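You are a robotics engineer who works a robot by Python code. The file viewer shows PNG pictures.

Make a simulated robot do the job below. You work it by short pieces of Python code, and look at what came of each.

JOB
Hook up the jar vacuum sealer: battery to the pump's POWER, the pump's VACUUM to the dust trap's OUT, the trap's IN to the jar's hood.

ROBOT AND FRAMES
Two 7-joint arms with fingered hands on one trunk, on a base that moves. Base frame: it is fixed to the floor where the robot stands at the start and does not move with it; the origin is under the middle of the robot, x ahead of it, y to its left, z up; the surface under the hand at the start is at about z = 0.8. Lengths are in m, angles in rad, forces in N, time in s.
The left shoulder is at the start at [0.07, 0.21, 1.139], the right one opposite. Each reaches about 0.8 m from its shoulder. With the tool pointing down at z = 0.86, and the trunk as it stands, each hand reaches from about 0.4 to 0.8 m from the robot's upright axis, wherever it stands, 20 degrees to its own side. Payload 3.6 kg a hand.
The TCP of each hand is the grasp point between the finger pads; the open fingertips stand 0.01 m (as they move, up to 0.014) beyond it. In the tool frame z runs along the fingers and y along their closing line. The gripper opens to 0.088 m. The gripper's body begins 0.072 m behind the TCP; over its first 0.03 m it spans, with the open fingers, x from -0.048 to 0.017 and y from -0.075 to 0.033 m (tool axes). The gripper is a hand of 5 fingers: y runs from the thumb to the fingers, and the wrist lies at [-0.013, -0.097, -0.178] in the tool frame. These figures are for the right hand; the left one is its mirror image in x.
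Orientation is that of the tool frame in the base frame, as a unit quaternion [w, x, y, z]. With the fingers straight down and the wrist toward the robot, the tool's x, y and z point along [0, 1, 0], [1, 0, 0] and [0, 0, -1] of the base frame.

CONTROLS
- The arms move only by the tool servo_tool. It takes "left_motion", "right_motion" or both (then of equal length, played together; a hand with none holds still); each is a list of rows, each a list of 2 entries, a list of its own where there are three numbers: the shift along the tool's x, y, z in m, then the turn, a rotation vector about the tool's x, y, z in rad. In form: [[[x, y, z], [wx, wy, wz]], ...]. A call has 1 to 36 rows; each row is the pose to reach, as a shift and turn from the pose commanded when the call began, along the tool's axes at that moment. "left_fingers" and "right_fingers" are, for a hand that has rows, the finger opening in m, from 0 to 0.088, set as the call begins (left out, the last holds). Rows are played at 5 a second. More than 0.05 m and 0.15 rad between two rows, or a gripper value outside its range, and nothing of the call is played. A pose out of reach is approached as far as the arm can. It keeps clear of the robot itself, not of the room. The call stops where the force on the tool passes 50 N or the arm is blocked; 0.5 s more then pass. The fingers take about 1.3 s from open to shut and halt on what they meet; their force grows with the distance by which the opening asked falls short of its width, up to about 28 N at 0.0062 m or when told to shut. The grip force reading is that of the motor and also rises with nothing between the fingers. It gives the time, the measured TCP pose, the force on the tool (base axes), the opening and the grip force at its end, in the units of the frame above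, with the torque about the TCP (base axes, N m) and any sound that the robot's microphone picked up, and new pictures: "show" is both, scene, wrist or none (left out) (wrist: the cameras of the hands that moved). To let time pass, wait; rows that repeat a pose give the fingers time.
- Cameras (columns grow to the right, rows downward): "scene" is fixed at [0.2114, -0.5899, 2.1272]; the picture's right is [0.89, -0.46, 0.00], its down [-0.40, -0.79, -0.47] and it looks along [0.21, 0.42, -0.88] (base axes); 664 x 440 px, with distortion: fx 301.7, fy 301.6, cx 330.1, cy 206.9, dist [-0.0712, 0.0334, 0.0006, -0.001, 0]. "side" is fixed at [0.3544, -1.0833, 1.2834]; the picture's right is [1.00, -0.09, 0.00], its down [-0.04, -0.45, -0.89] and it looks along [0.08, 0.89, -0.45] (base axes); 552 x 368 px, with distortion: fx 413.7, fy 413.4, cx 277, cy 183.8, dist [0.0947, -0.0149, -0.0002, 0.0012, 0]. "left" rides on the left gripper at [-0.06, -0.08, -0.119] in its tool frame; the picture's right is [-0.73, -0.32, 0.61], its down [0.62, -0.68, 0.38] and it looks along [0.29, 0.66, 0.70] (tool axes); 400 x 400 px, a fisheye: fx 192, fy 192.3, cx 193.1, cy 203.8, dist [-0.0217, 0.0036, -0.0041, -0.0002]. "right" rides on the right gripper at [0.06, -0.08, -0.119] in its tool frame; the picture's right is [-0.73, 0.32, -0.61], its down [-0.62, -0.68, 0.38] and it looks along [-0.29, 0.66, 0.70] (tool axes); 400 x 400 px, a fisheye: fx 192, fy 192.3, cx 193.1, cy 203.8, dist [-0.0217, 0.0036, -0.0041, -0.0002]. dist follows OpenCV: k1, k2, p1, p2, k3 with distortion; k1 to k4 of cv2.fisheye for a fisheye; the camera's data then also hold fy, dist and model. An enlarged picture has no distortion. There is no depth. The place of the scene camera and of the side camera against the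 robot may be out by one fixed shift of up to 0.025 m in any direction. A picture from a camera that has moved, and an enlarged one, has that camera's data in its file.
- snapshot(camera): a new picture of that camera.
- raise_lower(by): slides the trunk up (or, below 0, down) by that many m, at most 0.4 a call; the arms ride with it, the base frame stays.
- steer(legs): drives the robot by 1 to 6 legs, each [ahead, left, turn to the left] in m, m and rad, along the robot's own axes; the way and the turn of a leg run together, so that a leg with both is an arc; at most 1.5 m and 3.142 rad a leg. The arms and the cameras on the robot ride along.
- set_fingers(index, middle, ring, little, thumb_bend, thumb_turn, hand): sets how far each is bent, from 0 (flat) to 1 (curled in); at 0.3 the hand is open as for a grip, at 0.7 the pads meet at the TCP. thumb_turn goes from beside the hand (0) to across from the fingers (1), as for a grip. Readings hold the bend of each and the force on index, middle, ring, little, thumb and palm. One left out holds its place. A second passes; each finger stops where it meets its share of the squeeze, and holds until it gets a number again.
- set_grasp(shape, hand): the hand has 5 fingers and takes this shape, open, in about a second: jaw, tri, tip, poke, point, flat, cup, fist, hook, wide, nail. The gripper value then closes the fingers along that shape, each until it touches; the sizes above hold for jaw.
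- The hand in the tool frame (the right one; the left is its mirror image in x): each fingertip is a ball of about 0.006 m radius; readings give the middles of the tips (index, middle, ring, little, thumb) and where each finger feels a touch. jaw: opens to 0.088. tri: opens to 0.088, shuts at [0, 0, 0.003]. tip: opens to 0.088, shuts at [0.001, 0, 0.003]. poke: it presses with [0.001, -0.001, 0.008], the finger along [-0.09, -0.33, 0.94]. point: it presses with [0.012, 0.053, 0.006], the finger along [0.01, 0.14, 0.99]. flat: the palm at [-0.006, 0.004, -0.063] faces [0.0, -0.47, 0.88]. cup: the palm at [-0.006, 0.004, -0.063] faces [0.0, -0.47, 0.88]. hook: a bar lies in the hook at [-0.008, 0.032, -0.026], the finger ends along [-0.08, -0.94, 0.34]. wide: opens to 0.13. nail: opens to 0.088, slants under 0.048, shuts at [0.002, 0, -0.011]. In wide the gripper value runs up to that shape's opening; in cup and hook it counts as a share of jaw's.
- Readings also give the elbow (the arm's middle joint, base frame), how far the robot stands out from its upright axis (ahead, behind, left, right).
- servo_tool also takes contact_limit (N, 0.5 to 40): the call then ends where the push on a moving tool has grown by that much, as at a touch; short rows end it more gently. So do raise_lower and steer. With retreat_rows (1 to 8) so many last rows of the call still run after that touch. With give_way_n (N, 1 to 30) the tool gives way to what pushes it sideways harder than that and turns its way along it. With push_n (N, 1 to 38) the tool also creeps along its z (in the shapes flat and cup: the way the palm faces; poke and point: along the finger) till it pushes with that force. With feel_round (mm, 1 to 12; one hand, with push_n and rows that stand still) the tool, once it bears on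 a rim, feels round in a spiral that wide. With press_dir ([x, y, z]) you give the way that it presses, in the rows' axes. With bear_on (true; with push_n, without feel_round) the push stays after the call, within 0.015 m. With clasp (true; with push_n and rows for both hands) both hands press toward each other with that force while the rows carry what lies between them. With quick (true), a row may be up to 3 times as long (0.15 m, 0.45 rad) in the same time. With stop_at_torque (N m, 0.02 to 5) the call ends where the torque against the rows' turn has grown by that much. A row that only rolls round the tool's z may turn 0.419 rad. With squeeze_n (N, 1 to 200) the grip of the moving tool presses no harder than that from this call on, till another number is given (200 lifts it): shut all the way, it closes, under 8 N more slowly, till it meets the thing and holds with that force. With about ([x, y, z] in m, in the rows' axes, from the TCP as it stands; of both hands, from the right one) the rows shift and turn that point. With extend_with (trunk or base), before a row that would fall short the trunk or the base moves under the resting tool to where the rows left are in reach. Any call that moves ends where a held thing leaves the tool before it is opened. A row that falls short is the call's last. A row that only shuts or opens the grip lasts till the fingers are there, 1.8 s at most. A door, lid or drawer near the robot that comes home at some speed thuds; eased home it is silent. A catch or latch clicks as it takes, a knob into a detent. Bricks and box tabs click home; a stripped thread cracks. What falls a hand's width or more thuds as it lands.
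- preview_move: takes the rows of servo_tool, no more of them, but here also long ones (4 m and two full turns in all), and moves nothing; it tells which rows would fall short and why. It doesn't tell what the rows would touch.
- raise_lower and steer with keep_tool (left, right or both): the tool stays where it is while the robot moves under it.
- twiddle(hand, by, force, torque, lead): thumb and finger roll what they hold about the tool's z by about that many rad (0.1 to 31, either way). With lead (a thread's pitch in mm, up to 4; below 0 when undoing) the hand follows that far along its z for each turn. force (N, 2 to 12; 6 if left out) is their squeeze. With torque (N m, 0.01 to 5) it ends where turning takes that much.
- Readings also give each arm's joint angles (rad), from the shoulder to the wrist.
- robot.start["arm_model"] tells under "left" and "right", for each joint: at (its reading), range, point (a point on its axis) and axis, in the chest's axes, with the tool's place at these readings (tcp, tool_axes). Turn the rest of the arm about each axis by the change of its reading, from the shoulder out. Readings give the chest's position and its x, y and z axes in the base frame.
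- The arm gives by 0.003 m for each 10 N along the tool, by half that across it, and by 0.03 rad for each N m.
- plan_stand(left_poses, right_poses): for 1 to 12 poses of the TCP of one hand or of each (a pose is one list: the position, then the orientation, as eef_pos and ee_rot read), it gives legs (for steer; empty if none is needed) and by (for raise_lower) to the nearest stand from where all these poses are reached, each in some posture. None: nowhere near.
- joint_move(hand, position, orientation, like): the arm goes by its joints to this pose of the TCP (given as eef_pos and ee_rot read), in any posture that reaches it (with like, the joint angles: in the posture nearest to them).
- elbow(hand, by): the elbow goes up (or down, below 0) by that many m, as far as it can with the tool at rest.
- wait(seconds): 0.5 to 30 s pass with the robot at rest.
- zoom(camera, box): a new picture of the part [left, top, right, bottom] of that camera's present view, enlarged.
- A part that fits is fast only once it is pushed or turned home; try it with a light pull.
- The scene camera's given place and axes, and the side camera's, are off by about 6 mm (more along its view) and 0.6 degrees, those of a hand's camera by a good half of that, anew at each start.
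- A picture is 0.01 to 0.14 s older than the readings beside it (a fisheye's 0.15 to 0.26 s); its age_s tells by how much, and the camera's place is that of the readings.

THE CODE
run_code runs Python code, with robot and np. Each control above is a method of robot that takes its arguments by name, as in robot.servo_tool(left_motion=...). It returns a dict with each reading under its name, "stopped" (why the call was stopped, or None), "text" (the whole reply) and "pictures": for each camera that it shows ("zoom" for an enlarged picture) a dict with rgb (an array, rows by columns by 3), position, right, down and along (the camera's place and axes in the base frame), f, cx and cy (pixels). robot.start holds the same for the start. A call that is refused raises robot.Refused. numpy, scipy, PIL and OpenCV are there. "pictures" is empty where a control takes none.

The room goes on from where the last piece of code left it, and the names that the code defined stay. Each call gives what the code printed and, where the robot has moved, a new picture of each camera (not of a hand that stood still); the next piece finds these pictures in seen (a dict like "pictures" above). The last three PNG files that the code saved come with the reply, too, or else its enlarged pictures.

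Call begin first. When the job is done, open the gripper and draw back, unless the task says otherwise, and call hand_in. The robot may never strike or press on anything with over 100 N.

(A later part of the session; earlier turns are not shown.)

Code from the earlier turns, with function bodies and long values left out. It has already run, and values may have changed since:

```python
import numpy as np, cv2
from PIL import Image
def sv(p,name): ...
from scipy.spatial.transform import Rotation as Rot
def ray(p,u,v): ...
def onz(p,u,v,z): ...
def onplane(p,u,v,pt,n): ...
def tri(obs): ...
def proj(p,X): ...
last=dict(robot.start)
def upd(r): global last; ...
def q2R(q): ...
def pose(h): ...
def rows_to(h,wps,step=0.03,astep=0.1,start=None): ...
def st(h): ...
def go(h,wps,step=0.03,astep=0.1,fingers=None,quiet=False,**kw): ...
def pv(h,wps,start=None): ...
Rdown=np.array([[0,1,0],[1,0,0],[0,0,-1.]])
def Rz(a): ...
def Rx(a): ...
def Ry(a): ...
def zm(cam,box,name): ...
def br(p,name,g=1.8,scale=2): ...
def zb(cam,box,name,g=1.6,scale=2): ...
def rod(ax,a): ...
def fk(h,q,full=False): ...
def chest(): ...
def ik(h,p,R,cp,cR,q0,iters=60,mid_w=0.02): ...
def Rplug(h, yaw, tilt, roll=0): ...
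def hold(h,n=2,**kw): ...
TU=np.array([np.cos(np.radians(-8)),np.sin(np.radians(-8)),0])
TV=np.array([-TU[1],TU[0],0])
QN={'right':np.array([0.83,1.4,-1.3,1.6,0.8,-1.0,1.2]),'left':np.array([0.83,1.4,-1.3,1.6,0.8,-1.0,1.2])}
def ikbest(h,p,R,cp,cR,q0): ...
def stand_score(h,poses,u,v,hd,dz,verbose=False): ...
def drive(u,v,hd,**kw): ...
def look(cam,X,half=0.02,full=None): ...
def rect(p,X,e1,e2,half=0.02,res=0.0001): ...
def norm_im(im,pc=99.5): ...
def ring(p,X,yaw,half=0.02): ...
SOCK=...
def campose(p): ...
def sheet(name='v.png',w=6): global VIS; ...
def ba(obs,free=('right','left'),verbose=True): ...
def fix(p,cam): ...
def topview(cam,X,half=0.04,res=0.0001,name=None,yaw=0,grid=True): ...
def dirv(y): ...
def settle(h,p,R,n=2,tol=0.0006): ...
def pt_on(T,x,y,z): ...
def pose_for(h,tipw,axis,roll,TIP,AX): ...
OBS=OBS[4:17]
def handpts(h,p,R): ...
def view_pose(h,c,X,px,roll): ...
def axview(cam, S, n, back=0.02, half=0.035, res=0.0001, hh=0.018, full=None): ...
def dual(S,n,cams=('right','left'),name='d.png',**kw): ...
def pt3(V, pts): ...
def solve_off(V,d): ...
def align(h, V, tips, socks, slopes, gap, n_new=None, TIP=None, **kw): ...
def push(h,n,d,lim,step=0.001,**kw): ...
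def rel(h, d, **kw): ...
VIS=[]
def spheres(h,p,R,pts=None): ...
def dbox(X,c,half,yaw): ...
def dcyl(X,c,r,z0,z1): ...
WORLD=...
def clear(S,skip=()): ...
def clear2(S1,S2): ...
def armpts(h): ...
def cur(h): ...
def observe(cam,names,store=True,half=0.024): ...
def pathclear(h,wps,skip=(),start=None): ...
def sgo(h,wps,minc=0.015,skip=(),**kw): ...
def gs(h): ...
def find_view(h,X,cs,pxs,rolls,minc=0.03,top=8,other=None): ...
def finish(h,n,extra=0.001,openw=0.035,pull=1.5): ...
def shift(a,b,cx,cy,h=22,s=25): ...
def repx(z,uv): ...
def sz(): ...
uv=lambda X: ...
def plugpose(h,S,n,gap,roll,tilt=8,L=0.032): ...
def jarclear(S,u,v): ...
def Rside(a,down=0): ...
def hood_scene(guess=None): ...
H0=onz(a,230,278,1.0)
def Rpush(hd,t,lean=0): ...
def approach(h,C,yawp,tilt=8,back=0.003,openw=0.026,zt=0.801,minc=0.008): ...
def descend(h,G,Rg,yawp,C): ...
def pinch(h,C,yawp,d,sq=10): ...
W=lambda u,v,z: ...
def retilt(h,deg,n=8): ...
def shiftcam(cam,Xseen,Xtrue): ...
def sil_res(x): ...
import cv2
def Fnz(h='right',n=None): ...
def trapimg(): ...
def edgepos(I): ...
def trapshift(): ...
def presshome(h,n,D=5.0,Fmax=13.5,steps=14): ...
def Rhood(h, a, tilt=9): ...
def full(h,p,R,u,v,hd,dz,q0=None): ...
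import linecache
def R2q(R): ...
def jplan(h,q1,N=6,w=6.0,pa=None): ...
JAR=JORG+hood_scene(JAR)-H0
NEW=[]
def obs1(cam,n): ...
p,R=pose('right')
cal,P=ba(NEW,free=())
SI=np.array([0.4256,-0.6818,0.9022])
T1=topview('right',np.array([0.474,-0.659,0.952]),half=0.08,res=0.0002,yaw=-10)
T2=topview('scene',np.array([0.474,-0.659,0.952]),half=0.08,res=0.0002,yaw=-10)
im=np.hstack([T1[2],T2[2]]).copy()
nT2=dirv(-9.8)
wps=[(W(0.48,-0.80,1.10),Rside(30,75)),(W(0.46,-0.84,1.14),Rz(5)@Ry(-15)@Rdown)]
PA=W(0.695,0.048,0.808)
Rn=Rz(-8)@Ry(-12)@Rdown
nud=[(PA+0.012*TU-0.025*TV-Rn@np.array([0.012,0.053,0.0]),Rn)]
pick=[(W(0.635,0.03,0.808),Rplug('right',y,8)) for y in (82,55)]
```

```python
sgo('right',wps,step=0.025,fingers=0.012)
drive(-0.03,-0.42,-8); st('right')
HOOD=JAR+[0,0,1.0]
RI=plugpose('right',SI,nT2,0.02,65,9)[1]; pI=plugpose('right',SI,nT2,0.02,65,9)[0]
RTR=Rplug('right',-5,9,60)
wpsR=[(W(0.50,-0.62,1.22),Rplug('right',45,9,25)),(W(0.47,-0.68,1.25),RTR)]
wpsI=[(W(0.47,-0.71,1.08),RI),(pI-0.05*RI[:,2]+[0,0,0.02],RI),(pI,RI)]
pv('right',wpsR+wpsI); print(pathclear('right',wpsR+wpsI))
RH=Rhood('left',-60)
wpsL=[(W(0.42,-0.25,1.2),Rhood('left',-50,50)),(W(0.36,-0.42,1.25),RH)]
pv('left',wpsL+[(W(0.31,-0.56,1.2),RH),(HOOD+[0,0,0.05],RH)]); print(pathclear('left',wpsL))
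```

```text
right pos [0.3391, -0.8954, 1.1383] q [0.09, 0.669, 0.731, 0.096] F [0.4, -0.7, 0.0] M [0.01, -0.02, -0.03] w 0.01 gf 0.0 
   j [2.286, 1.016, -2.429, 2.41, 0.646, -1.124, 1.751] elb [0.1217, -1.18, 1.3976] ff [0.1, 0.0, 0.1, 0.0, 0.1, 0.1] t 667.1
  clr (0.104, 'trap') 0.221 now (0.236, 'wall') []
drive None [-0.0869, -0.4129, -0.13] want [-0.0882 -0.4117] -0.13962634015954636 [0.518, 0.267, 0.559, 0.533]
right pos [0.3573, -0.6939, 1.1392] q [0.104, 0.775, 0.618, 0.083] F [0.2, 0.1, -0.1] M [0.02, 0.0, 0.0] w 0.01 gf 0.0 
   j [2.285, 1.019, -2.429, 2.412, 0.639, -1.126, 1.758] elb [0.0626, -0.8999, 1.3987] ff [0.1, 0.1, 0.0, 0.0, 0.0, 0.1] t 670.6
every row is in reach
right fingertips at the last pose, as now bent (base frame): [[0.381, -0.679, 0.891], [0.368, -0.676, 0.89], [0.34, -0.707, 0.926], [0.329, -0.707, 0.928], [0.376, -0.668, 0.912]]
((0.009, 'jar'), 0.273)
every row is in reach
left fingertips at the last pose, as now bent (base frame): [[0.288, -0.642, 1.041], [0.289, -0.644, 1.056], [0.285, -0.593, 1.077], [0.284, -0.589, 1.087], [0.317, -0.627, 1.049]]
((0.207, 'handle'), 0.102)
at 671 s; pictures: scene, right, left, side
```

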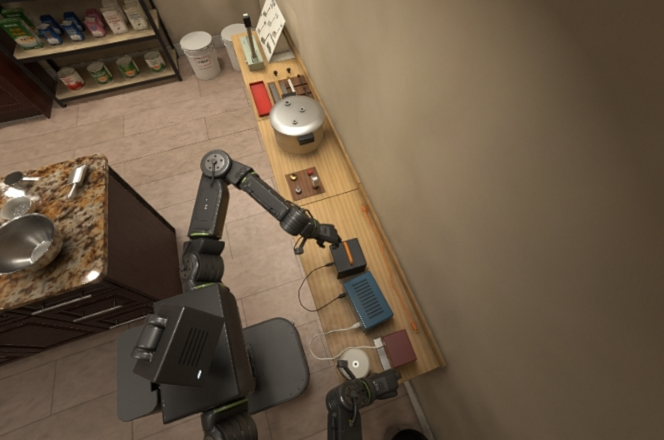

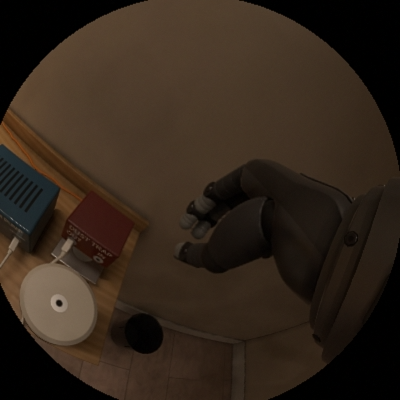

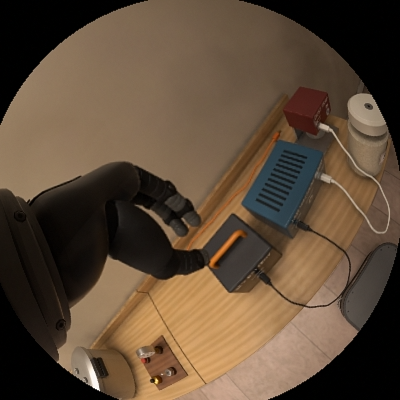

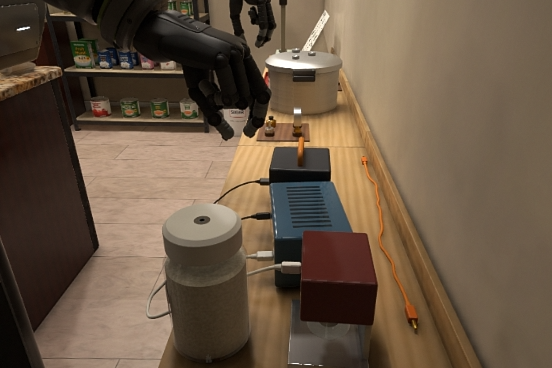

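```python
def chain(h,wps,u=None,v=None,hd=-8,dz=None,q=None):
    cp,cR=chest()
    if u is not None: cp=u*TU+v*TV+np.array([0,0,1.139+dz]); cR=Rz(hd)
    q=np.array(last[h+'_joint angles']) if q is None else q
    for p,R in wps:
        q,mg,pts=ikbest(h,p,R,cp,cR,q); S=spheres(h,p,R,pts)
        print('  ',uv(p).round(2),round(float(p[2]),2),'mg %.2f'%mg,q.round(2),'elb',uv(pts[3]).round(2),pts[3][2].round(2),clear(S))
    return q
print(last['chest position'])
for dz in (0.15,0.24):
    print('dz',dz)
    for roll in (60,90):
        for yaw in (-5,25):
            print(' roll',roll,'yaw',yaw); chain('right',[(W(0.47,-0.66,1.30),Rplug('right',yaw,9,roll))],-0.03,-0.42,-8,dz,QN['right'])
    print(' IN'); chain('right',wpsI,-0.03,-0.42,-8,dz,QN['right'])
    print(' left'); chain('left',[(W(0.40,-0.42,1.30),RH),(W(0.33,-0.56,1.2),RH),(HOOD+[0,0,0.02],RH)],-0.03,-0.42,-8,dz,QN['left'])
    print(' lift'); chain('right',[(W(0.635,0.03,0.81),Rplug('right',70,8)),(W(0.63,0.06,1.0),Rplug('right',82,25)),(W(0.60,0.14,1.3),Rplug('right',82,65)),(W(0.54,0.07,1.60),Rplug('right',82,85)),(W(0.52,0.0,1.5),Rplug('right',82,85)@Rz(-40)),(W(0.50,-0.05,1.35),Rplug('right',-5,9,85))],0.0,0.2,-8,dz,QN['right'])
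    print(' B'); chain('left',[(W(0.54,0.07,1.02),RH)],0.0,0.2,-8,dz,QN['left'])
```

```text
[-0.0861, -0.4124, 1.299]
dz 0.15
 roll 60 yaw -5
   [ 0.47 -0.66] 1.3 mg 0.09 [ 2.61  0.91 -2.47  1.61  2.46 -1.32  2.02] elb [ 0.16 -0.86] 1.45 (0.195, 'wall')
 roll 60 yaw 25
   [ 0.47 -0.66] 1.3 mg -0.09 [ 2.53  0.67 -2.65  1.32  2.75 -1.5   1.29] elb [ 0.2  -0.81] 1.48 (0.166, 'wall')
 roll 90 yaw -5
   [ 0.47 -0.66] 1.3 mg 0.15 [ 2.32  1.16 -2.23  1.57  2.71 -1.27  1.88] elb [ 0.15 -0.9 ] 1.37 (0.192, 'wall')
 roll 90 yaw 25
   [ 0.47 -0.66] 1.3 mg -0.35 [ 2.27  0.71 -2.62  1.09  3.14 -1.76  1.2 ] elb [ 0.24 -0.82] 1.43 (0.132, 'wall')
 IN
   [ 0.47 -0.71] 1.08 mg 0.40 [ 1.92  1.25 -2.16  1.71  2.09 -1.01  1.96] elb [ 0.16 -0.91] 1.32 (0.108, 'jar')
   [ 0.45 -0.66] 0.94 mg 0.68 [ 1.35  1.14 -1.88  1.69  1.87 -0.73  2.04] elb [ 0.19 -0.9 ] 1.25 (0.034, 'jar')
   [ 0.46 -0.62] 0.9 mg 0.75 [ 1.21  1.   -1.81  1.62  1.75 -0.66  2.15] elb [ 0.21 -0.87] 1.22 (0.009, 'jar')
 left
   [ 0.4  -0.42] 1.3 mg 0.36 [ 2.17  0.92 -2.09  2.15  0.43  0.45 -0.13] elb [0.22 0.02] 1.39 (0.3, 'jar')
   [ 0.33 -0.56] 1.2 mg 0.25 [ 1.43  0.55 -1.62  2.26  0.47 -0.19 -0.54] elb [ 0.31 -0.07] 1.25 (0.185, 'jar')
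   [ 0.39 -0.58] 1.02 mg 0.77 [ 1.07  0.41 -1.73  1.74  0.25  0.17 -0.7 ] elb [ 0.29 -0.11] 1.15 (0.005, 'jar')
 lift
   [0.64 0.03] 0.81 mg 0.82 [ 1.07  0.43 -1.75  0.97  0.63 -0.59  1.45] elb [ 0.32 -0.11] 1.15 (-0.001, 'table')
   [0.63 0.06] 1.0 mg 0.85 [ 1.38  0.74 -1.71  1.46  1.15 -0.56  1.09] elb [ 0.31 -0.19] 1.24 (0.059, 'wall')
   [0.6  0.14] 1.3 mg 0.83 [ 1.63  0.85 -1.42  1.69  1.7  -0.53  1.23] elb [ 0.29 -0.22] 1.31 (0.089, 'wall')
   [0.54 0.07] 1.6 mg 0.63 [ 2.13  0.86 -1.35  1.38  2.24 -0.79  1.24] elb [ 0.25 -0.22] 1.41 (0.149, 'wall')
   [0.52 0.  ] 1.5 mg 0.66 [ 1.13  0.87 -0.33  1.64  2.2  -0.75  0.34] elb [ 0.26 -0.24] 1.23 (0.166, 'wall')
   [ 0.5  -0.05] 1.35 mg 0.05 [ 2.57  1.03 -2.46  1.47  2.81 -1.36  1.86] elb [ 0.18 -0.26] 1.43 (0.162, 'wall')
 B
   [0.54 0.07] 1.02 mg 0.73 [ 1.09  0.33 -1.57  1.26 -0.2   0.58 -0.22] elb [0.33 0.48] 1.15 (0.029, 'gauge')
dz 0.24
 roll 60 yaw -5
   [ 0.47 -0.66] 1.3 mg 0.22 [ 2.38  1.06 -2.34  1.75  2.24 -1.19  2.09] elb [ 0.17 -0.89] 1.49 (0.195, 'wall')
 roll 60 yaw 25
   [ 0.47 -0.66] 1.3 mg 0.07 [ 2.34  0.82 -2.49  1.47  2.53 -1.34  1.37] elb [ 0.21 -0.84] 1.52 (0.166, 'wall')
 roll 90 yaw -5
   [ 0.47 -0.66] 1.3 mg 0.26 [ 1.99  1.24 -2.05  1.64  2.6  -1.15  1.79] elb [ 0.16 -0.91] 1.42 (0.192, 'wall')
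 roll 90 yaw 25
   [ 0.47 -0.66] 1.3 mg -0.20 [ 2.11  0.76 -2.58  1.16  3.06 -1.61  1.1 ] elb [ 0.25 -0.83] 1.48 (0.132, 'wall')
 IN
   [ 0.47 -0.71] 1.08 mg 0.56 [ 1.56  1.2  -2.    1.61  2.05 -0.85  1.86] elb [ 0.17 -0.9 ] 1.37 (0.108, 'jar')
   [ 0.45 -0.66] 0.94 mg 0.79 [ 1.07  1.01 -1.77  1.45  1.91 -0.62  1.87] elb [ 0.2  -0.87] 1.28 (0.034, 'jar')
   [ 0.46 -0.62] 0.9 mg 0.84 [ 0.97  0.85 -1.73  1.34  1.83 -0.57  1.93] elb [ 0.22 -0.84] 1.25 (0.009, 'jar')
 left
   [ 0.4  -0.42] 1.3 mg 0.35 [ 1.68  0.98 -1.83  2.16  0.06  0.38 -0.07] elb [0.23 0.03] 1.39 (0.3, 'jar')
   [ 0.33 -0.56] 1.2 mg 0.36 [ 1.2   0.55 -1.7   2.16  0.02 -0.1  -0.35] elb [ 0.3  -0.07] 1.28 (0.185, 'jar')
   [ 0.39 -0.58] 1.02 mg 0.74 [ 0.8   0.34 -1.6   1.46 -0.17  0.35 -0.53] elb [ 0.25 -0.13] 1.17 (0.005, 'jar')
 lift
   [0.64 0.03] 0.81 mg -1.00 [ 0.95  0.   -2.77  0.19  2.01 -0.14  1.03] elb [0.3 0. ] 1.18 (-0.001, 'table')
   [0.63 0.06] 1.0 mg 0.01 [ 1.62  0.41 -2.55  1.27  2.85  0.09 -0.08] elb [ 0.36 -0.12] 1.37 (0.059, 'wall')
   [0.6  0.14] 1.3 mg 0.80 [ 1.68  0.86 -1.77  1.72  1.77 -0.22  1.14] elb [ 0.29 -0.22] 1.4 (0.089, 'wall')
   [0.54 0.07] 1.6 mg 0.76 [ 1.86  1.   -1.23  1.66  2.1  -0.65  1.27] elb [ 0.25 -0.25] 1.44 (0.149, 'wall')
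   [0.52 0.  ] 1.5 mg 0.65 [ 0.79  0.82 -0.15  1.75  2.21 -0.76  0.17] elb [ 0.24 -0.23] 1.25 (0.166, 'wall')
   [ 0.5  -0.05] 1.35 mg 0.19 [ 2.37  1.15 -2.36  1.6   2.67 -1.22  1.82] elb [ 0.18 -0.28] 1.47 (0.162, 'wall')
 B
   [0.54 0.07] 1.02 mg 0.58 [ 0.94  0.18 -1.57  0.9  -0.14  0.77 -0.43] elb [0.32 0.44] 1.2 (0.029, 'gauge')
at 671 s; pictures: none, as the robot has not moved
```

```python
r=upd(robot.raise_lower(by=0.08)); print(last['chest position'],last['trunk travel left (down, up)'])
RTR=Rside(50,15); PTR=W(0.49,-0.68,1.33)
pI,RI=plugpose('right',SI,nT2,0.012,65,9)
def slerp(Ra,Rb,t): return Ra@Rot.from_rotvec(Rot.from_matrix(Ra.T@Rb).as_rotvec()*t).as_matrix()
wpsI=[(W(0.48,-0.72,1.20),slerp(RTR,RI,0.45)),(W(0.47,-0.72,1.05),RI),(pI-0.05*RI[:,2]+[0,0,0.015],RI),(pI,RI)]
chain('right',[(PTR,RTR)]+wpsI)
pv('right',[(PTR,RTR)]+wpsI)
sgo('right',(PTR,RTR),step=0.02)
```

```text
[-0.0865, -0.4133, 1.3789] [-0.915, 0.025]
   [ 0.49 -0.68] 1.33 mg 0.27 [ 2.19  1.57 -2.25  2.25  0.45 -0.36  2.54] elb [ 0.07 -0.94] 1.38 (0.218, 'wall')
   [ 0.48 -0.72] 1.2 mg 0.46 [ 1.88  1.53 -2.11  2.05  1.35 -0.5   2.02] elb [ 0.08 -0.94] 1.38 (0.211, 'jar')
   [ 0.47 -0.72] 1.05 mg 0.60 [ 1.46  1.19 -1.97  1.55  2.07 -0.81  1.79] elb [ 0.18 -0.9 ] 1.35 (0.103, 'jar')
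   [ 0.46 -0.66] 0.94 mg 0.79 [ 1.07  0.98 -1.77  1.42  1.93 -0.62  1.84] elb [ 0.21 -0.87] 1.28 (0.04, 'jar')
   [ 0.47 -0.62] 0.9 mg 0.83 [ 0.98  0.83 -1.73  1.31  1.86 -0.58  1.91] elb [ 0.23 -0.84] 1.25 (0.013, 'jar')
every row is in reach
right fingertips at the last pose, as now bent (base frame): [[0.389, -0.679, 0.893], [0.376, -0.676, 0.892], [0.348, -0.707, 0.928], [0.337, -0.708, 0.93], [0.384, -0.668, 0.914]]
right pos [0.389, -0.7436, 1.329] q [-0.26, 0.718, 0.336, 0.552] F [0.3, 0.6, -0.2] M [0.0, 0.0, -0.03] w 0.01 gf 0.0 
   j [2.042, 1.58, -2.08, 2.25, 0.504, -0.367, 2.492] elb [-0.0642, -0.9378, 1.3729] ff [0.0, 0.0, 0.0, 0.0, 0.0, 0.0] t 675.9
  clr (0.207, 'jar') 0.282 now (0.219, 'wall') []
at 676 s; pictures: scene, right, left, side
```

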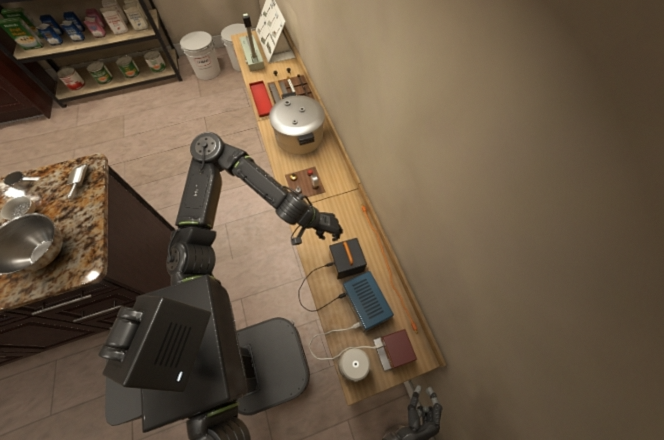

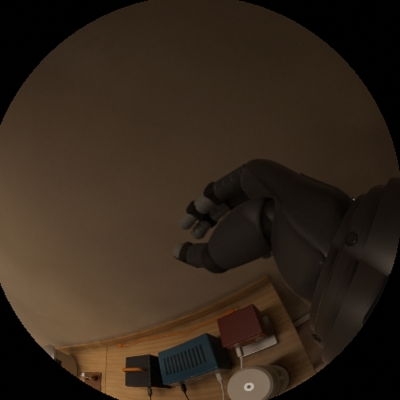

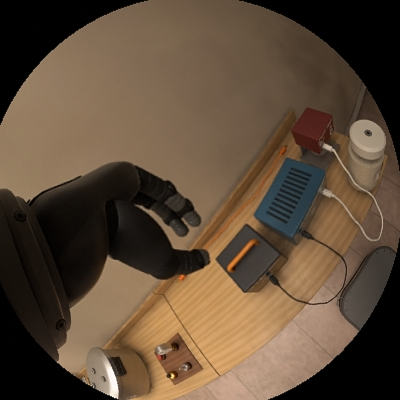

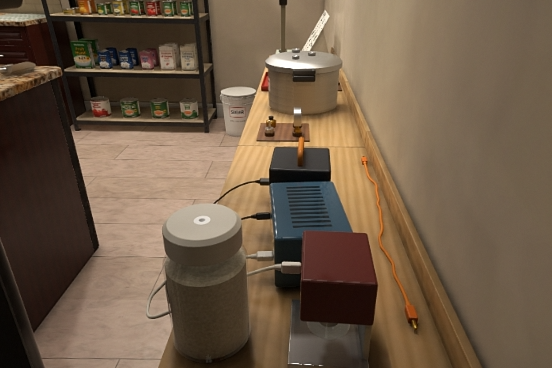

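```python
PLT=W(0.45,-0.43,1.33); PLW=W(0.36,-0.58,1.17)
wpsL=[(W(0.44,-0.30,1.28),Rhood('left',-55,50)),(PLT,RH)]
pv('left',wpsL)
sgo('left',wpsL,step=0.025,fingers=0.012)
sgo('right',wpsI[:2],step=0.02,astep=0.08)
sgo('left',(PLW,RH),step=0.02)
sgo('right',wpsI[2:],step=0.012,minc=0.01); upd(robot.wait(seconds=0.5))
V=dual(SI,nT2,cams=('right','side','scene'),half=0.04,back=0.024)
```

```text
every row is in reach
left fingertips at the last pose, as now bent (base frame): [[0.372, -0.498, 1.321], [0.373, -0.5, 1.336], [0.369, -0.449, 1.358], [0.368, -0.445, 1.368], [0.401, -0.483, 1.329]]
left pos [0.3865, -0.4882, 1.3301] q [0.326, 0.658, -0.381, 0.562] F [-0.2, -0.5, 0.3] M [0.0, 0.04, -0.01] w 0.0116 gf 0.0 
   j [1.229, 0.85, -1.173, 1.969, 2.423, -0.606, -2.464] elb [0.2503, -0.0325, 1.3132] ff [0.0, 0.0, 0.0, 0.0, 0.0, 0.0] t 682.6
  clr (0.243, 'wall') 0.217 now (0.262, 'wall') []
right pos [0.3669, -0.7777, 1.05] q [-0.528, 0.834, -0.114, 0.114] F [0.2, 1.1, 0.4] M [-0.03, 0.01, 0.02] w 0.01 gf 0.0 
   j [1.595, 1.166, -2.143, 1.573, 2.135, -0.757, 1.775] elb [0.0566, -0.9208, 1.3643] ff [0.0, 0.0, 0.0, 0.0, 0.0, 0.0] t 686.9
  clr (0.103, 'jar') 0.22 now (0.103, 'jar') []
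left pos [0.2761, -0.6244, 1.1674] q [0.326, 0.658, -0.381, 0.562] F [0.6, 0.7, -0.4] M [-0.01, -0.01, 0.01] w 0.0116 gf 0.1 
   j [1.138, 0.475, -1.684, 1.983, 2.04, -0.005, -2.429] elb [0.281, -0.1374, 1.2562] ff [0.0, 0.1, 0.0, 0.1, 0.0, 0.0] t 689.9
  clr (0.146, 'jar') 0.175 now (0.144, 'jar') []
right pos [0.3817, -0.6758, 0.9048] q [-0.53, 0.833, -0.116, 0.109] F [-0.2, 0.3, -0.9] M [0.01, 0.06, 0.01] w 0.01 gf 0.1 
   j [1.215, 0.782, -2.121, 1.328, 2.201, -0.421, 1.77] elb [0.1349, -0.8552, 1.2802] ff [0.1, 0.1, 0.0, 0.0, 0.1, 0.1] t 693.6
  clr (0.013, 'jar') 0.129 now (0.013, 'jar') []
e2 [-0.1431 -0.8287 -0.541 ] socket px 640 179
e2 [-0.1138 -0.6589 -0.7436] socket px 640 179
e2 [-0.1701 -0.9845  0.0424] socket px 640 179
at 694 s; pictures: scene, right, left, side, d.png
```

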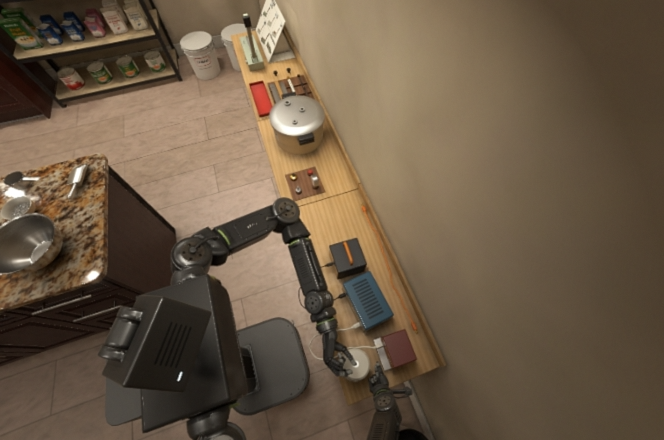

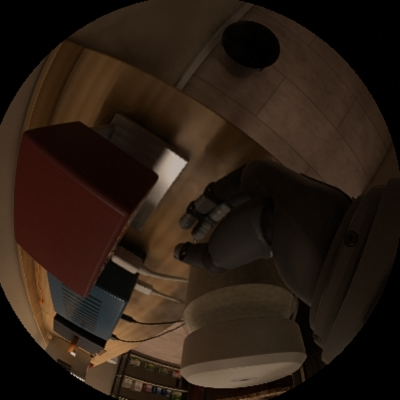

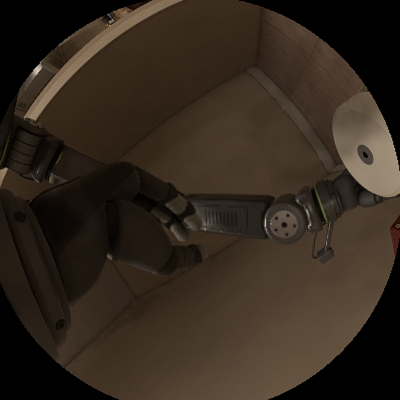

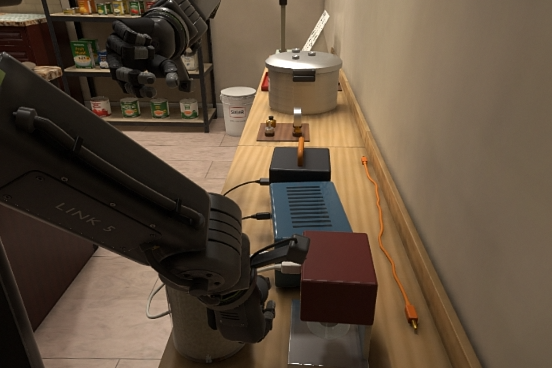

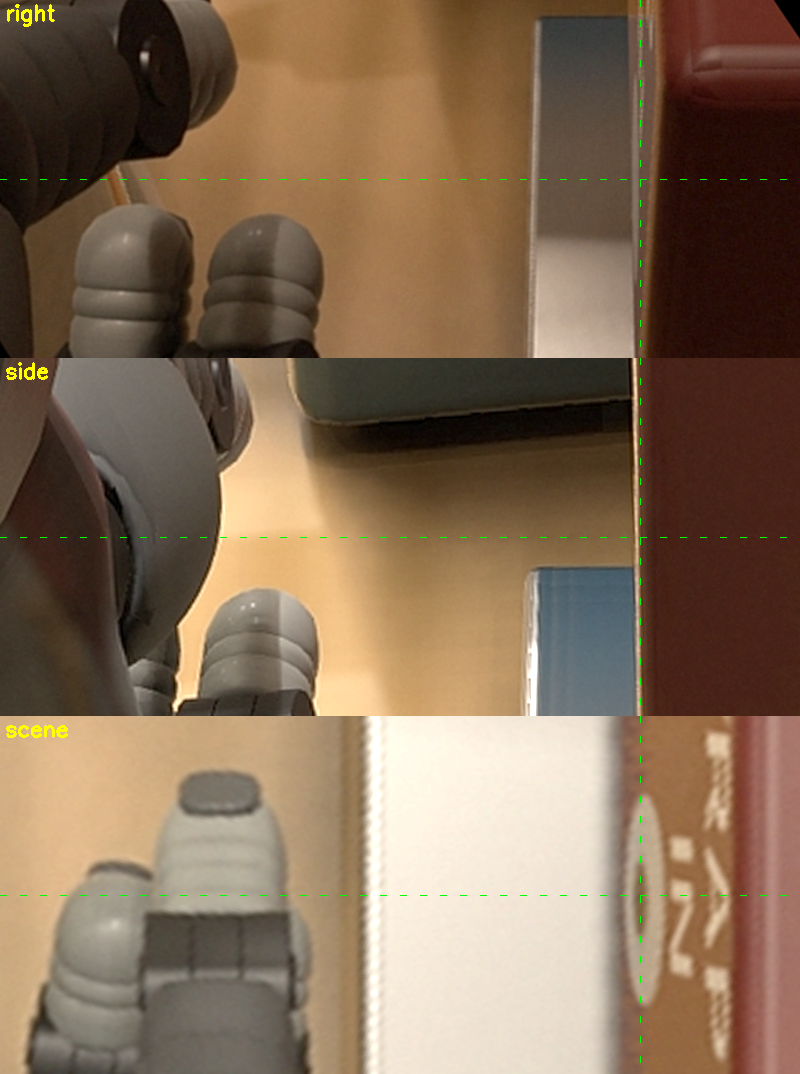

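```python
def holeobs(cam,X,half=0.02):
    p=fix(look(cam,X,half+0.005),cam); im,f=rect(p,X,-TV,-TU,half,0.0001); im=norm_im(im,99)
    gr=cv2.GaussianBlur(im.astype(np.float32).mean(2),(0,0),2)
    yy,xx=np.mgrid[-60:61,-60:61]; T=(np.hypot(xx,yy)>36).astype(np.float32)
    M=cv2.matchTemplate(gr,T,cv2.TM_CCOEFF); iy,ix=np.unravel_index(M.argmax(),M.shape); Y=f(ix+60,iy+60)
    v=im.copy(); cv2.circle(v,(ix+60,iy+60),37,(0,255,0),1); cv2.circle(v,(ix+60,iy+60),106,(0,255,0),1); cv2.putText(v,cam,(5,25),0,0.8,(255,255,0),2); VIS.append(v)
    HO.append((cam,p['position'],Y)); print(cam,uv(Y),Y[2],'from',uv(p['position']),p['position'][2].round(3))
HO=[]; VIS.clear()
holeobs('left',HOOD)
sgo('right',[wpsI[2],wpsI[1]],step=0.012,minc=0.01)
sgo('left',(W(0.36,-0.50,1.24),Rhood('left',-60,30)),step=0.02); upd(robot.wait(seconds=0.6)); holeobs('left',HOOD)
sgo('right',[wpsI[0]],step=0.02,astep=0.08); upd(robot.wait(seconds=0.6)); holeobs('right',HOOD)
sgo('right',[(PTR,RTR)],step=0.02,astep=0.08); upd(robot.wait(seconds=0.6))
holeobs('side',HOOD); holeobs('scene',HOOD)
Image.fromarray(np.hstack(VIS)).resize((1500,300)).save('a.png')
```

```text
left [ 0.3877 -0.5747] 1.0 from [ 0.3471 -0.435 ] 1.127
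right pos [0.3646, -0.777, 1.0508] q [-0.524, 0.837, -0.114, 0.111] F [0.0, -0.3, 0.5] M [0.01, -0.04, 0.02] w 0.01 gf 0.0 
   j [1.583, 1.175, -2.126, 1.585, 2.107, -0.766, 1.796] elb [0.0544, -0.9195, 1.3639] ff [0.1, 0.1, 0.0, 0.0, 0.0, 0.0] t 698.6
  clr (0.019, 'jar') 0.131 now (0.102, 'jar') []
left pos [0.2863, -0.546, 1.2436] q [0.249, 0.751, -0.43, 0.436] F [0.6, 0.1, -0.5] M [0.02, -0.01, 0.02] w 0.0116 gf 0.1 
   j [1.819, 0.639, -1.967, 2.199, 2.358, -0.133, -2.046] elb [0.2881, -0.0872, 1.4341] ff [0.0, 0.0, 0.1, 0.0, 0.0, 0.0] t 700.5
  clr (0.158, 'jar') 0.181 now (0.23, 'jar') []
left [ 0.3886 -0.5766] 1.0 from [ 0.341  -0.3499] 1.248
right pos [0.3763, -0.7793, 1.1983] q [-0.405, 0.821, 0.142, 0.376] F [0.2, -0.4, 0.4] M [0.03, 0.0, -0.06] w 0.01 gf 0.1 
   j [1.789, 1.532, -2.012, 2.065, 1.323, -0.506, 2.04] elb [-0.053, -0.9399, 1.3756] ff [0.0, 0.1, 0.0, 0.0, 0.1, 0.0] t 703.6
  clr (0.107, 'jar') 0.215 now (0.209, 'jar') []
right [ 0.3903 -0.5864] 1.0 from [ 0.4252 -0.7737] 1.329
right pos [0.3902, -0.7413, 1.3318] q [-0.258, 0.719, 0.334, 0.552] F [-0.6, -0.2, 0.6] M [0.03, -0.01, 0.0] w 0.01 gf 0.1 
   j [1.82, 1.576, -1.868, 2.26, 0.452, -0.379, 2.543] elb [-0.0628, -0.9402, 1.3779] ff [0.1, 0.1, 0.1, 0.1, 0.0, 0.0] t 706.5
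  clr (0.215, 'jar') 0.195 now (0.219, 'wall') []
side [ 0.3901 -0.5915] 1.0 from [ 0.5065 -1.0303] 1.275
scene [ 0.3907 -0.582 ] 1.0 from [ 0.3081 -0.5574] 2.127
at 707 s; pictures: scene, right, left, side, a.png
```

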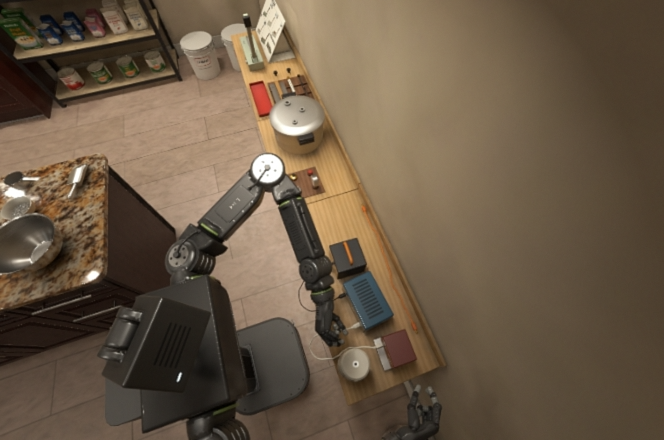

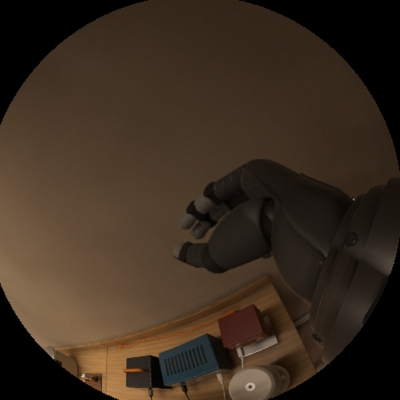

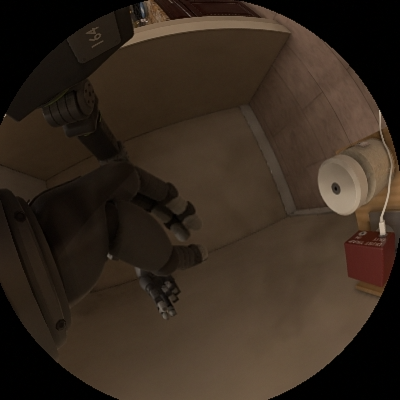

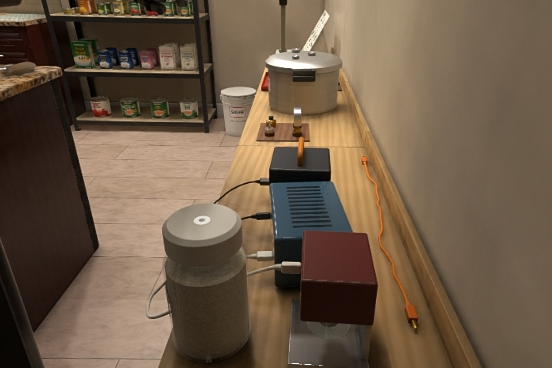

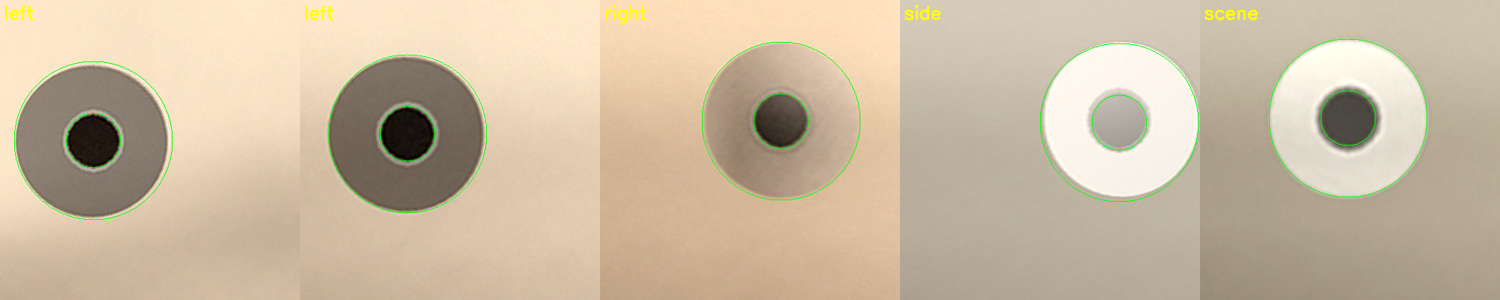

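```python
def tri_rays(L):
    A=np.zeros((3,3)); b=np.zeros(3)
    for o,Y in L:
        d=(Y-o)/np.linalg.norm(Y-o); M=np.eye(3)-np.outer(d,d); A+=M; b+=M@o
    X=np.linalg.solve(A,b); return X,[round(float(np.linalg.norm(np.cross(X-o,(Y-o)/np.linalg.norm(Y-o)))),4) for o,Y in L]
HOOD,e=tri_rays([(o,Y) for c,o,Y in HO]); print(HOOD,uv(HOOD),e)
DN=np.array([0,0,-1.])
sgo('left',[(HOOD+[0,0,0.11],RH),(HOOD+[0,0,0.04],RH)],step=0.015); upd(robot.wait(seconds=0.6))
V=dual(HOOD,DN,cams=('left','side','scene'),half=0.04,back=0.024)
```

```text
[ 0.3048 -0.6309  0.9938] [ 0.3897 -0.5823] [0.0006, 0.0002, 0.0005, 0.002, 0.0015]
left pos [0.3029, -0.6306, 1.0309] q [0.322, 0.661, -0.383, 0.56] F [0.3, 0.3, 0.2] M [0.01, 0.03, -0.03] w 0.0116 gf 0.1 
   j [0.483, 0.288, -1.119, 1.517, 1.986, -0.552, -2.962] elb [0.1664, -0.1753, 1.1172] ff [0.1, 0.1, 0.1, 0.1, 0.1, 0.1] t 711.0
  clr (0.018, 'jar') 0.192 now (0.016, 'jar') []
e2 [ 0.9992 -0.0409  0.    ] socket px 640 179
e2 [-0.9933 -0.1152 -0.    ] socket px 640 179
e2 [0.4223 0.9065 0.    ] socket px 640 179
at 712 s; pictures: scene, left, side, d.png
```

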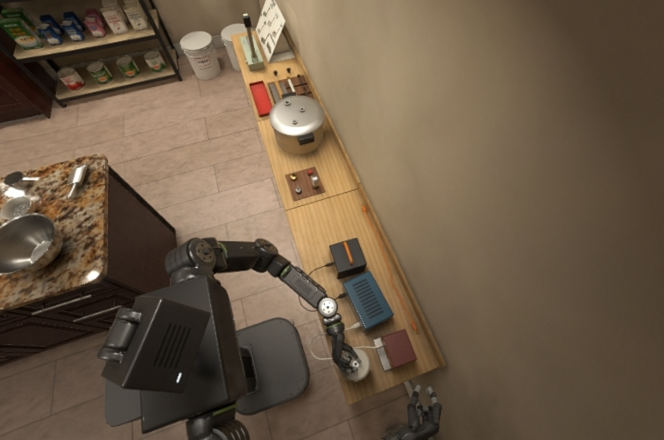

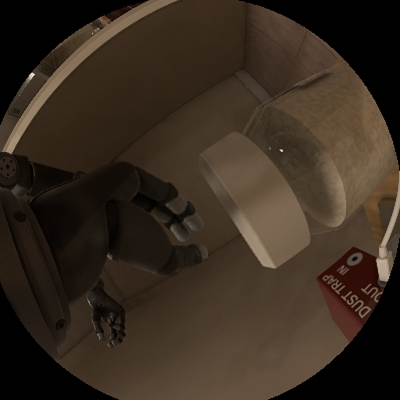

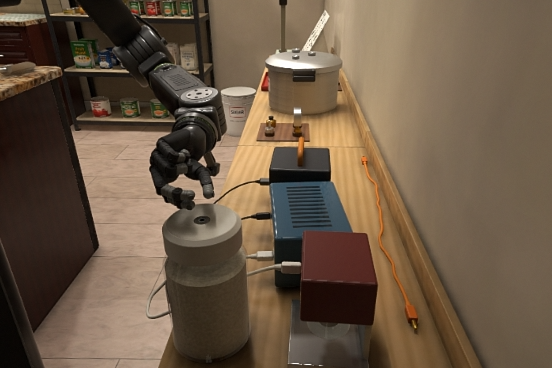

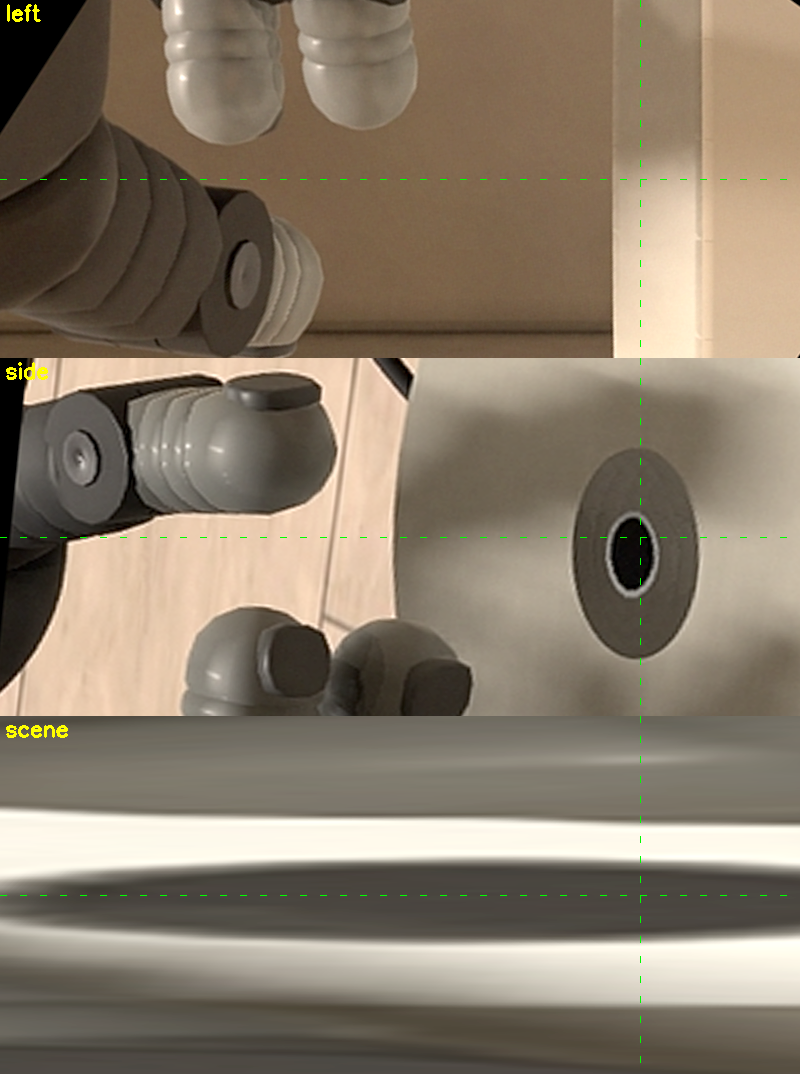

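```python
JAR[:2]=HOOD[:2]; JORG2=JAR-(hood_scene(JAR)-H0); JORG2[2]=0; print('origin in the new measure',uv(JORG2),np.linalg.norm(JAR-JORG2))
sgo('left',[(HOOD+[0,0,0.11],RH),(W(0.40,-0.48,1.22),RH)],step=0.015,minc=0.01)
p,R=pose('left'); cp,cR=chest()
q,mg,pts=ikbest('left',p,R,cp,cR,np.array([1.4,0.7,-1.7,2.0,0.1,0.2,-0.3])); print(q.round(2),mg)
JP=jplan('left',q,3,3.0)
```

```text
origin in the new measure [ 0.4155 -0.615 ] 0.04165264931120945
left pos [0.3297, -0.5281, 1.2179] q [0.325, 0.658, -0.38, 0.563] F [0.3, 0.1, -0.2] M [-0.01, -0.03, -0.01] w 0.0116 gf 0.1 
   j [0.778, 0.709, -1.044, 2.066, 1.95, -0.541, -2.374] elb [0.215, -0.0591, 1.2083] ff [0.0, 0.0, 0.0, 0.0, 0.0, 0.0] t 715.4
  clr (0.025, 'jar') 0.206 now (0.206, 'jar') []
[ 1.38  0.78 -1.76  2.06  0.07  0.26 -0.3 ] 0.4557761698413758
[ 0.97  0.73 -1.3   2.12  1.33 -0.27 -1.68] [ 0.4164 -0.4857] 1.21 elb [ 0.25 -0.03] 1.24 (0.198, 'jar') 0.199
[ 1.16  0.75 -1.55  2.11  0.7  -0.01 -0.99] [ 0.4165 -0.4872] 1.22 elb [ 0.26 -0.02] 1.28 (0.208, 'jar') 0.193
[ 1.38  0.78 -1.76  2.06  0.07  0.26 -0.3 ] [ 0.4    -0.4771] 1.22 elb [ 0.27 -0.01] 1.33 (0.206, 'jar') 0.211
at 715 s; pictures: scene, left, side, 1059_zoom.png
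```

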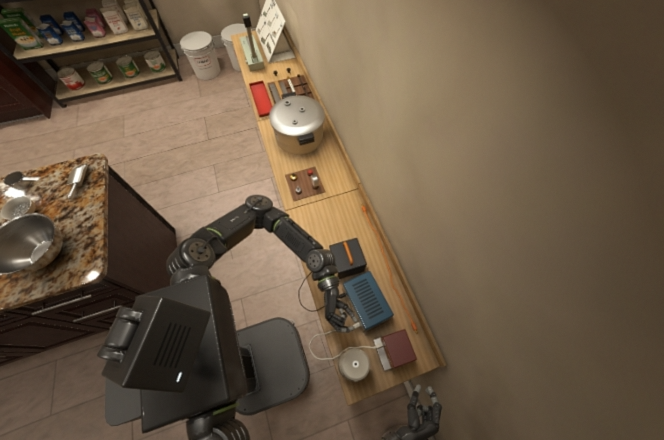

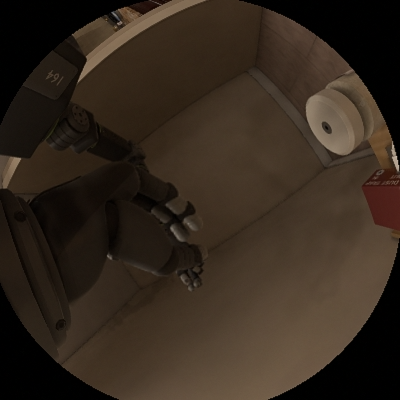

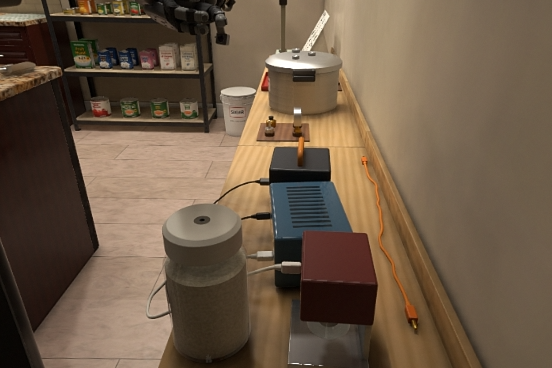

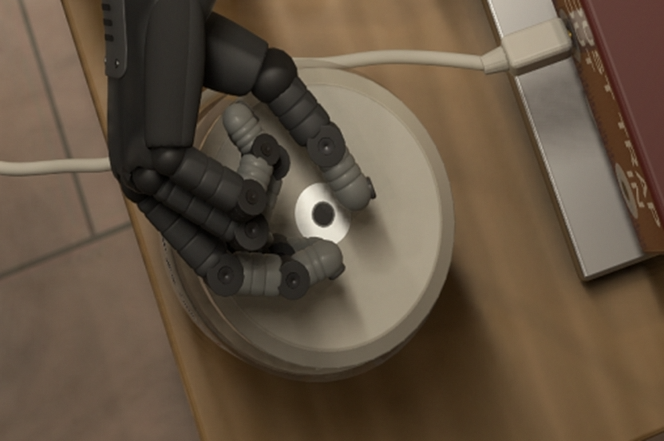

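```python
q,pw,Rw=JP[-1]
r=upd(robot.joint_move(hand='left',position=pw.tolist(),orientation=R2q(Rw),like=q.tolist())); print(r['stopped']); st('left')
wps=[(W(0.46,-0.25,1.32),Rhood('left',-45,25))]
chain('left',wps); pv('left',wps)
sgo('left',wps,step=0.02)
drive(-0.01,0.22,-8); st('left'); st('right')
```

```text
None
left pos [0.3298, -0.5277, 1.2175] q [0.325, 0.658, -0.379, 0.564] F [0.3, 0.2, -0.5] M [0.0, -0.02, 0.0] w 0.0117 gf 0.1 
   j [1.389, 0.789, -1.766, 2.07, 0.101, 0.251, -0.323] elb [0.2623, -0.0476, 1.3308] ff [0.0, 0.1, 0.1, 0.1, 0.0, 0.0] t 717.8
   [ 0.46 -0.25] 1.32 mg 0.54 [ 2.04  1.28 -2.02  1.97 -0.35  0.73  0.6 ] elb [0.15 0.08] 1.42 (0.256, 'wall')
every row is in reach
left fingertips at the last pose, as now bent (base frame): [[0.412, -0.32, 1.312], [0.417, -0.325, 1.326], [0.402, -0.284, 1.36], [0.402, -0.283, 1.371], [0.431, -0.305, 1.32]]
left pos [0.4205, -0.3124, 1.3211] q [0.207, 0.778, -0.325, 0.497] F [0.1, -0.5, 0.5] M [0.0, -0.01, 0.0] w 0.0117 gf 0.1 
   j [2.133, 1.267, -2.14, 1.974, -0.288, 0.721, 0.541] elb [0.1513, 0.0534, 1.4339] ff [0.0, 0.0, 0.0, 0.1, 0.0, 0.1] t 721.0
  clr (0.211, 'jar') 0.216 now (0.256, 'wall') []
drive None [0.0248, 0.2165, -0.149] want [0.0207 0.2193] -0.13962634015954636 [0.546, 0.267, 0.565, 0.585]
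left pos [0.5351, 0.3091, 1.3208] q [0.21, 0.776, -0.33, 0.495] F [1.0, -0.1, 0.1] M [0.07, 0.01, 0.01] w 0.0117 gf 0.2 
   j [2.133, 1.267, -2.14, 1.974, -0.288, 0.719, 0.539] elb [0.2718, 0.6792, 1.4287] ff [0.0, 0.0, 0.0, 0.0, 0.1, 0.1] t 725.0
right pos [0.4983, -0.1194, 1.3312] q [-0.255, 0.721, 0.328, 0.554] F [0.2, -0.1, -0.9] M [0.01, 0.02, 0.02] w 0.01 gf 0.0 
   j [1.815, 1.574, -1.873, 2.258, 0.424, -0.374, 2.566] elb [0.0441, -0.312, 1.3805] ff [0.0, 0.0, 0.1, 0.0, 0.1, 0.1] t 725.0
at 725 s; pictures: scene, right, left, side
```

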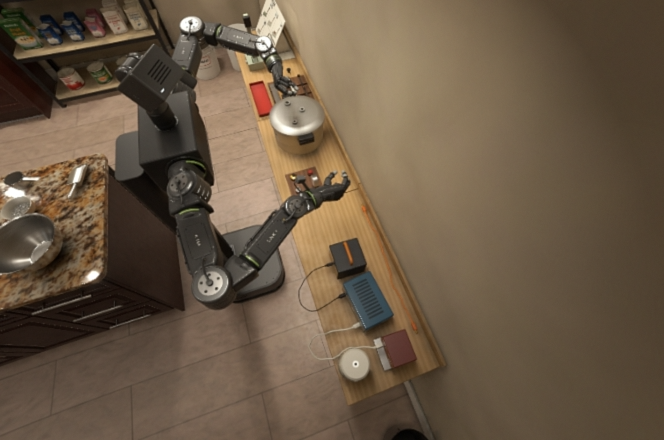

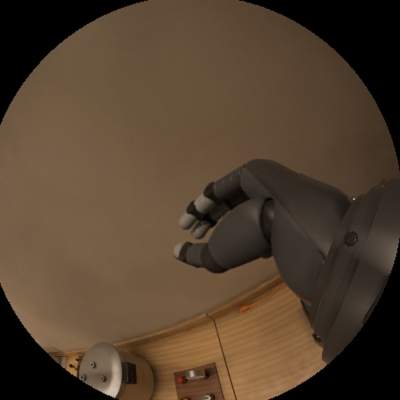

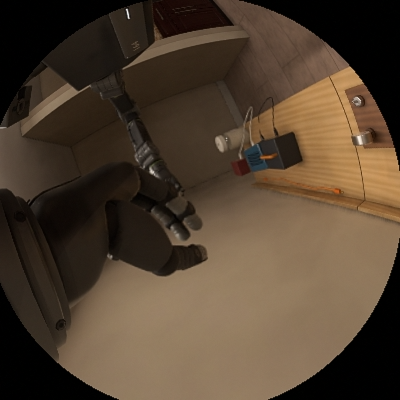

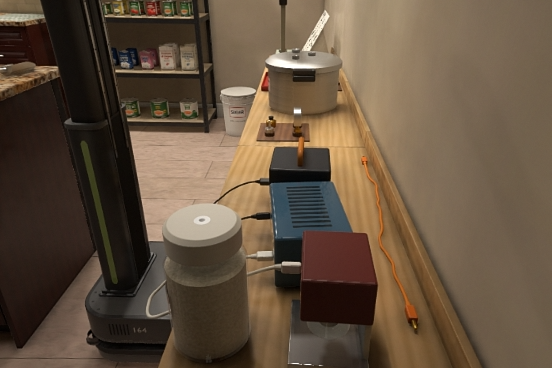

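```python
wps=[(W(0.56,-0.02,1.18),Rside(30,55)),(W(0.63,0.0,1.05),Rz(-8)@Ry(-10)@Rdown)]
pv('right',wps); sgo('right',wps,step=0.025)
r=upd(robot.raise_lower(by=-0.12)); print(last['chest position'],clear(cur('left')),clear(cur('right')))
upd(robot.wait(seconds=0.5))
T1=topview('right',W(0.68,0.02,0.808),half=0.08,res=0.0002,yaw=-8,name='t1.png'); print(uv(T1[0]['position']),T1[0]['position'][2])
```

```text
every row is in reach
right fingertips at the last pose, as now bent (base frame): [[0.637, -0.083, 1.048], [0.636, -0.097, 1.049], [0.608, -0.107, 1.095], [0.605, -0.117, 1.1], [0.614, -0.087, 1.045]]
right pos [0.6265, -0.0864, 1.0511] q [0.067, 0.752, 0.653, 0.057] F [0.1, 0.2, 0.3] M [-0.01, 0.04, -0.01] w 0.01 gf 0.0 
   j [1.576, 0.679, -2.145, 1.522, 0.548, -0.667, 1.583] elb [0.2873, -0.2136, 1.3631] ff [0.1, 0.1, 0.0, 0.0, 0.0, 0.1] t 729.7
  clr (0.064, 'wall') 0.288 now (0.062, 'wall') []
[0.0278, 0.2152, 1.265] (0.144, 'cooker') (0.061, 'wall')
[0.5354 0.0586] 1.0286943863358187
at 732 s; pictures: scene, right, left, side, t1.png
```

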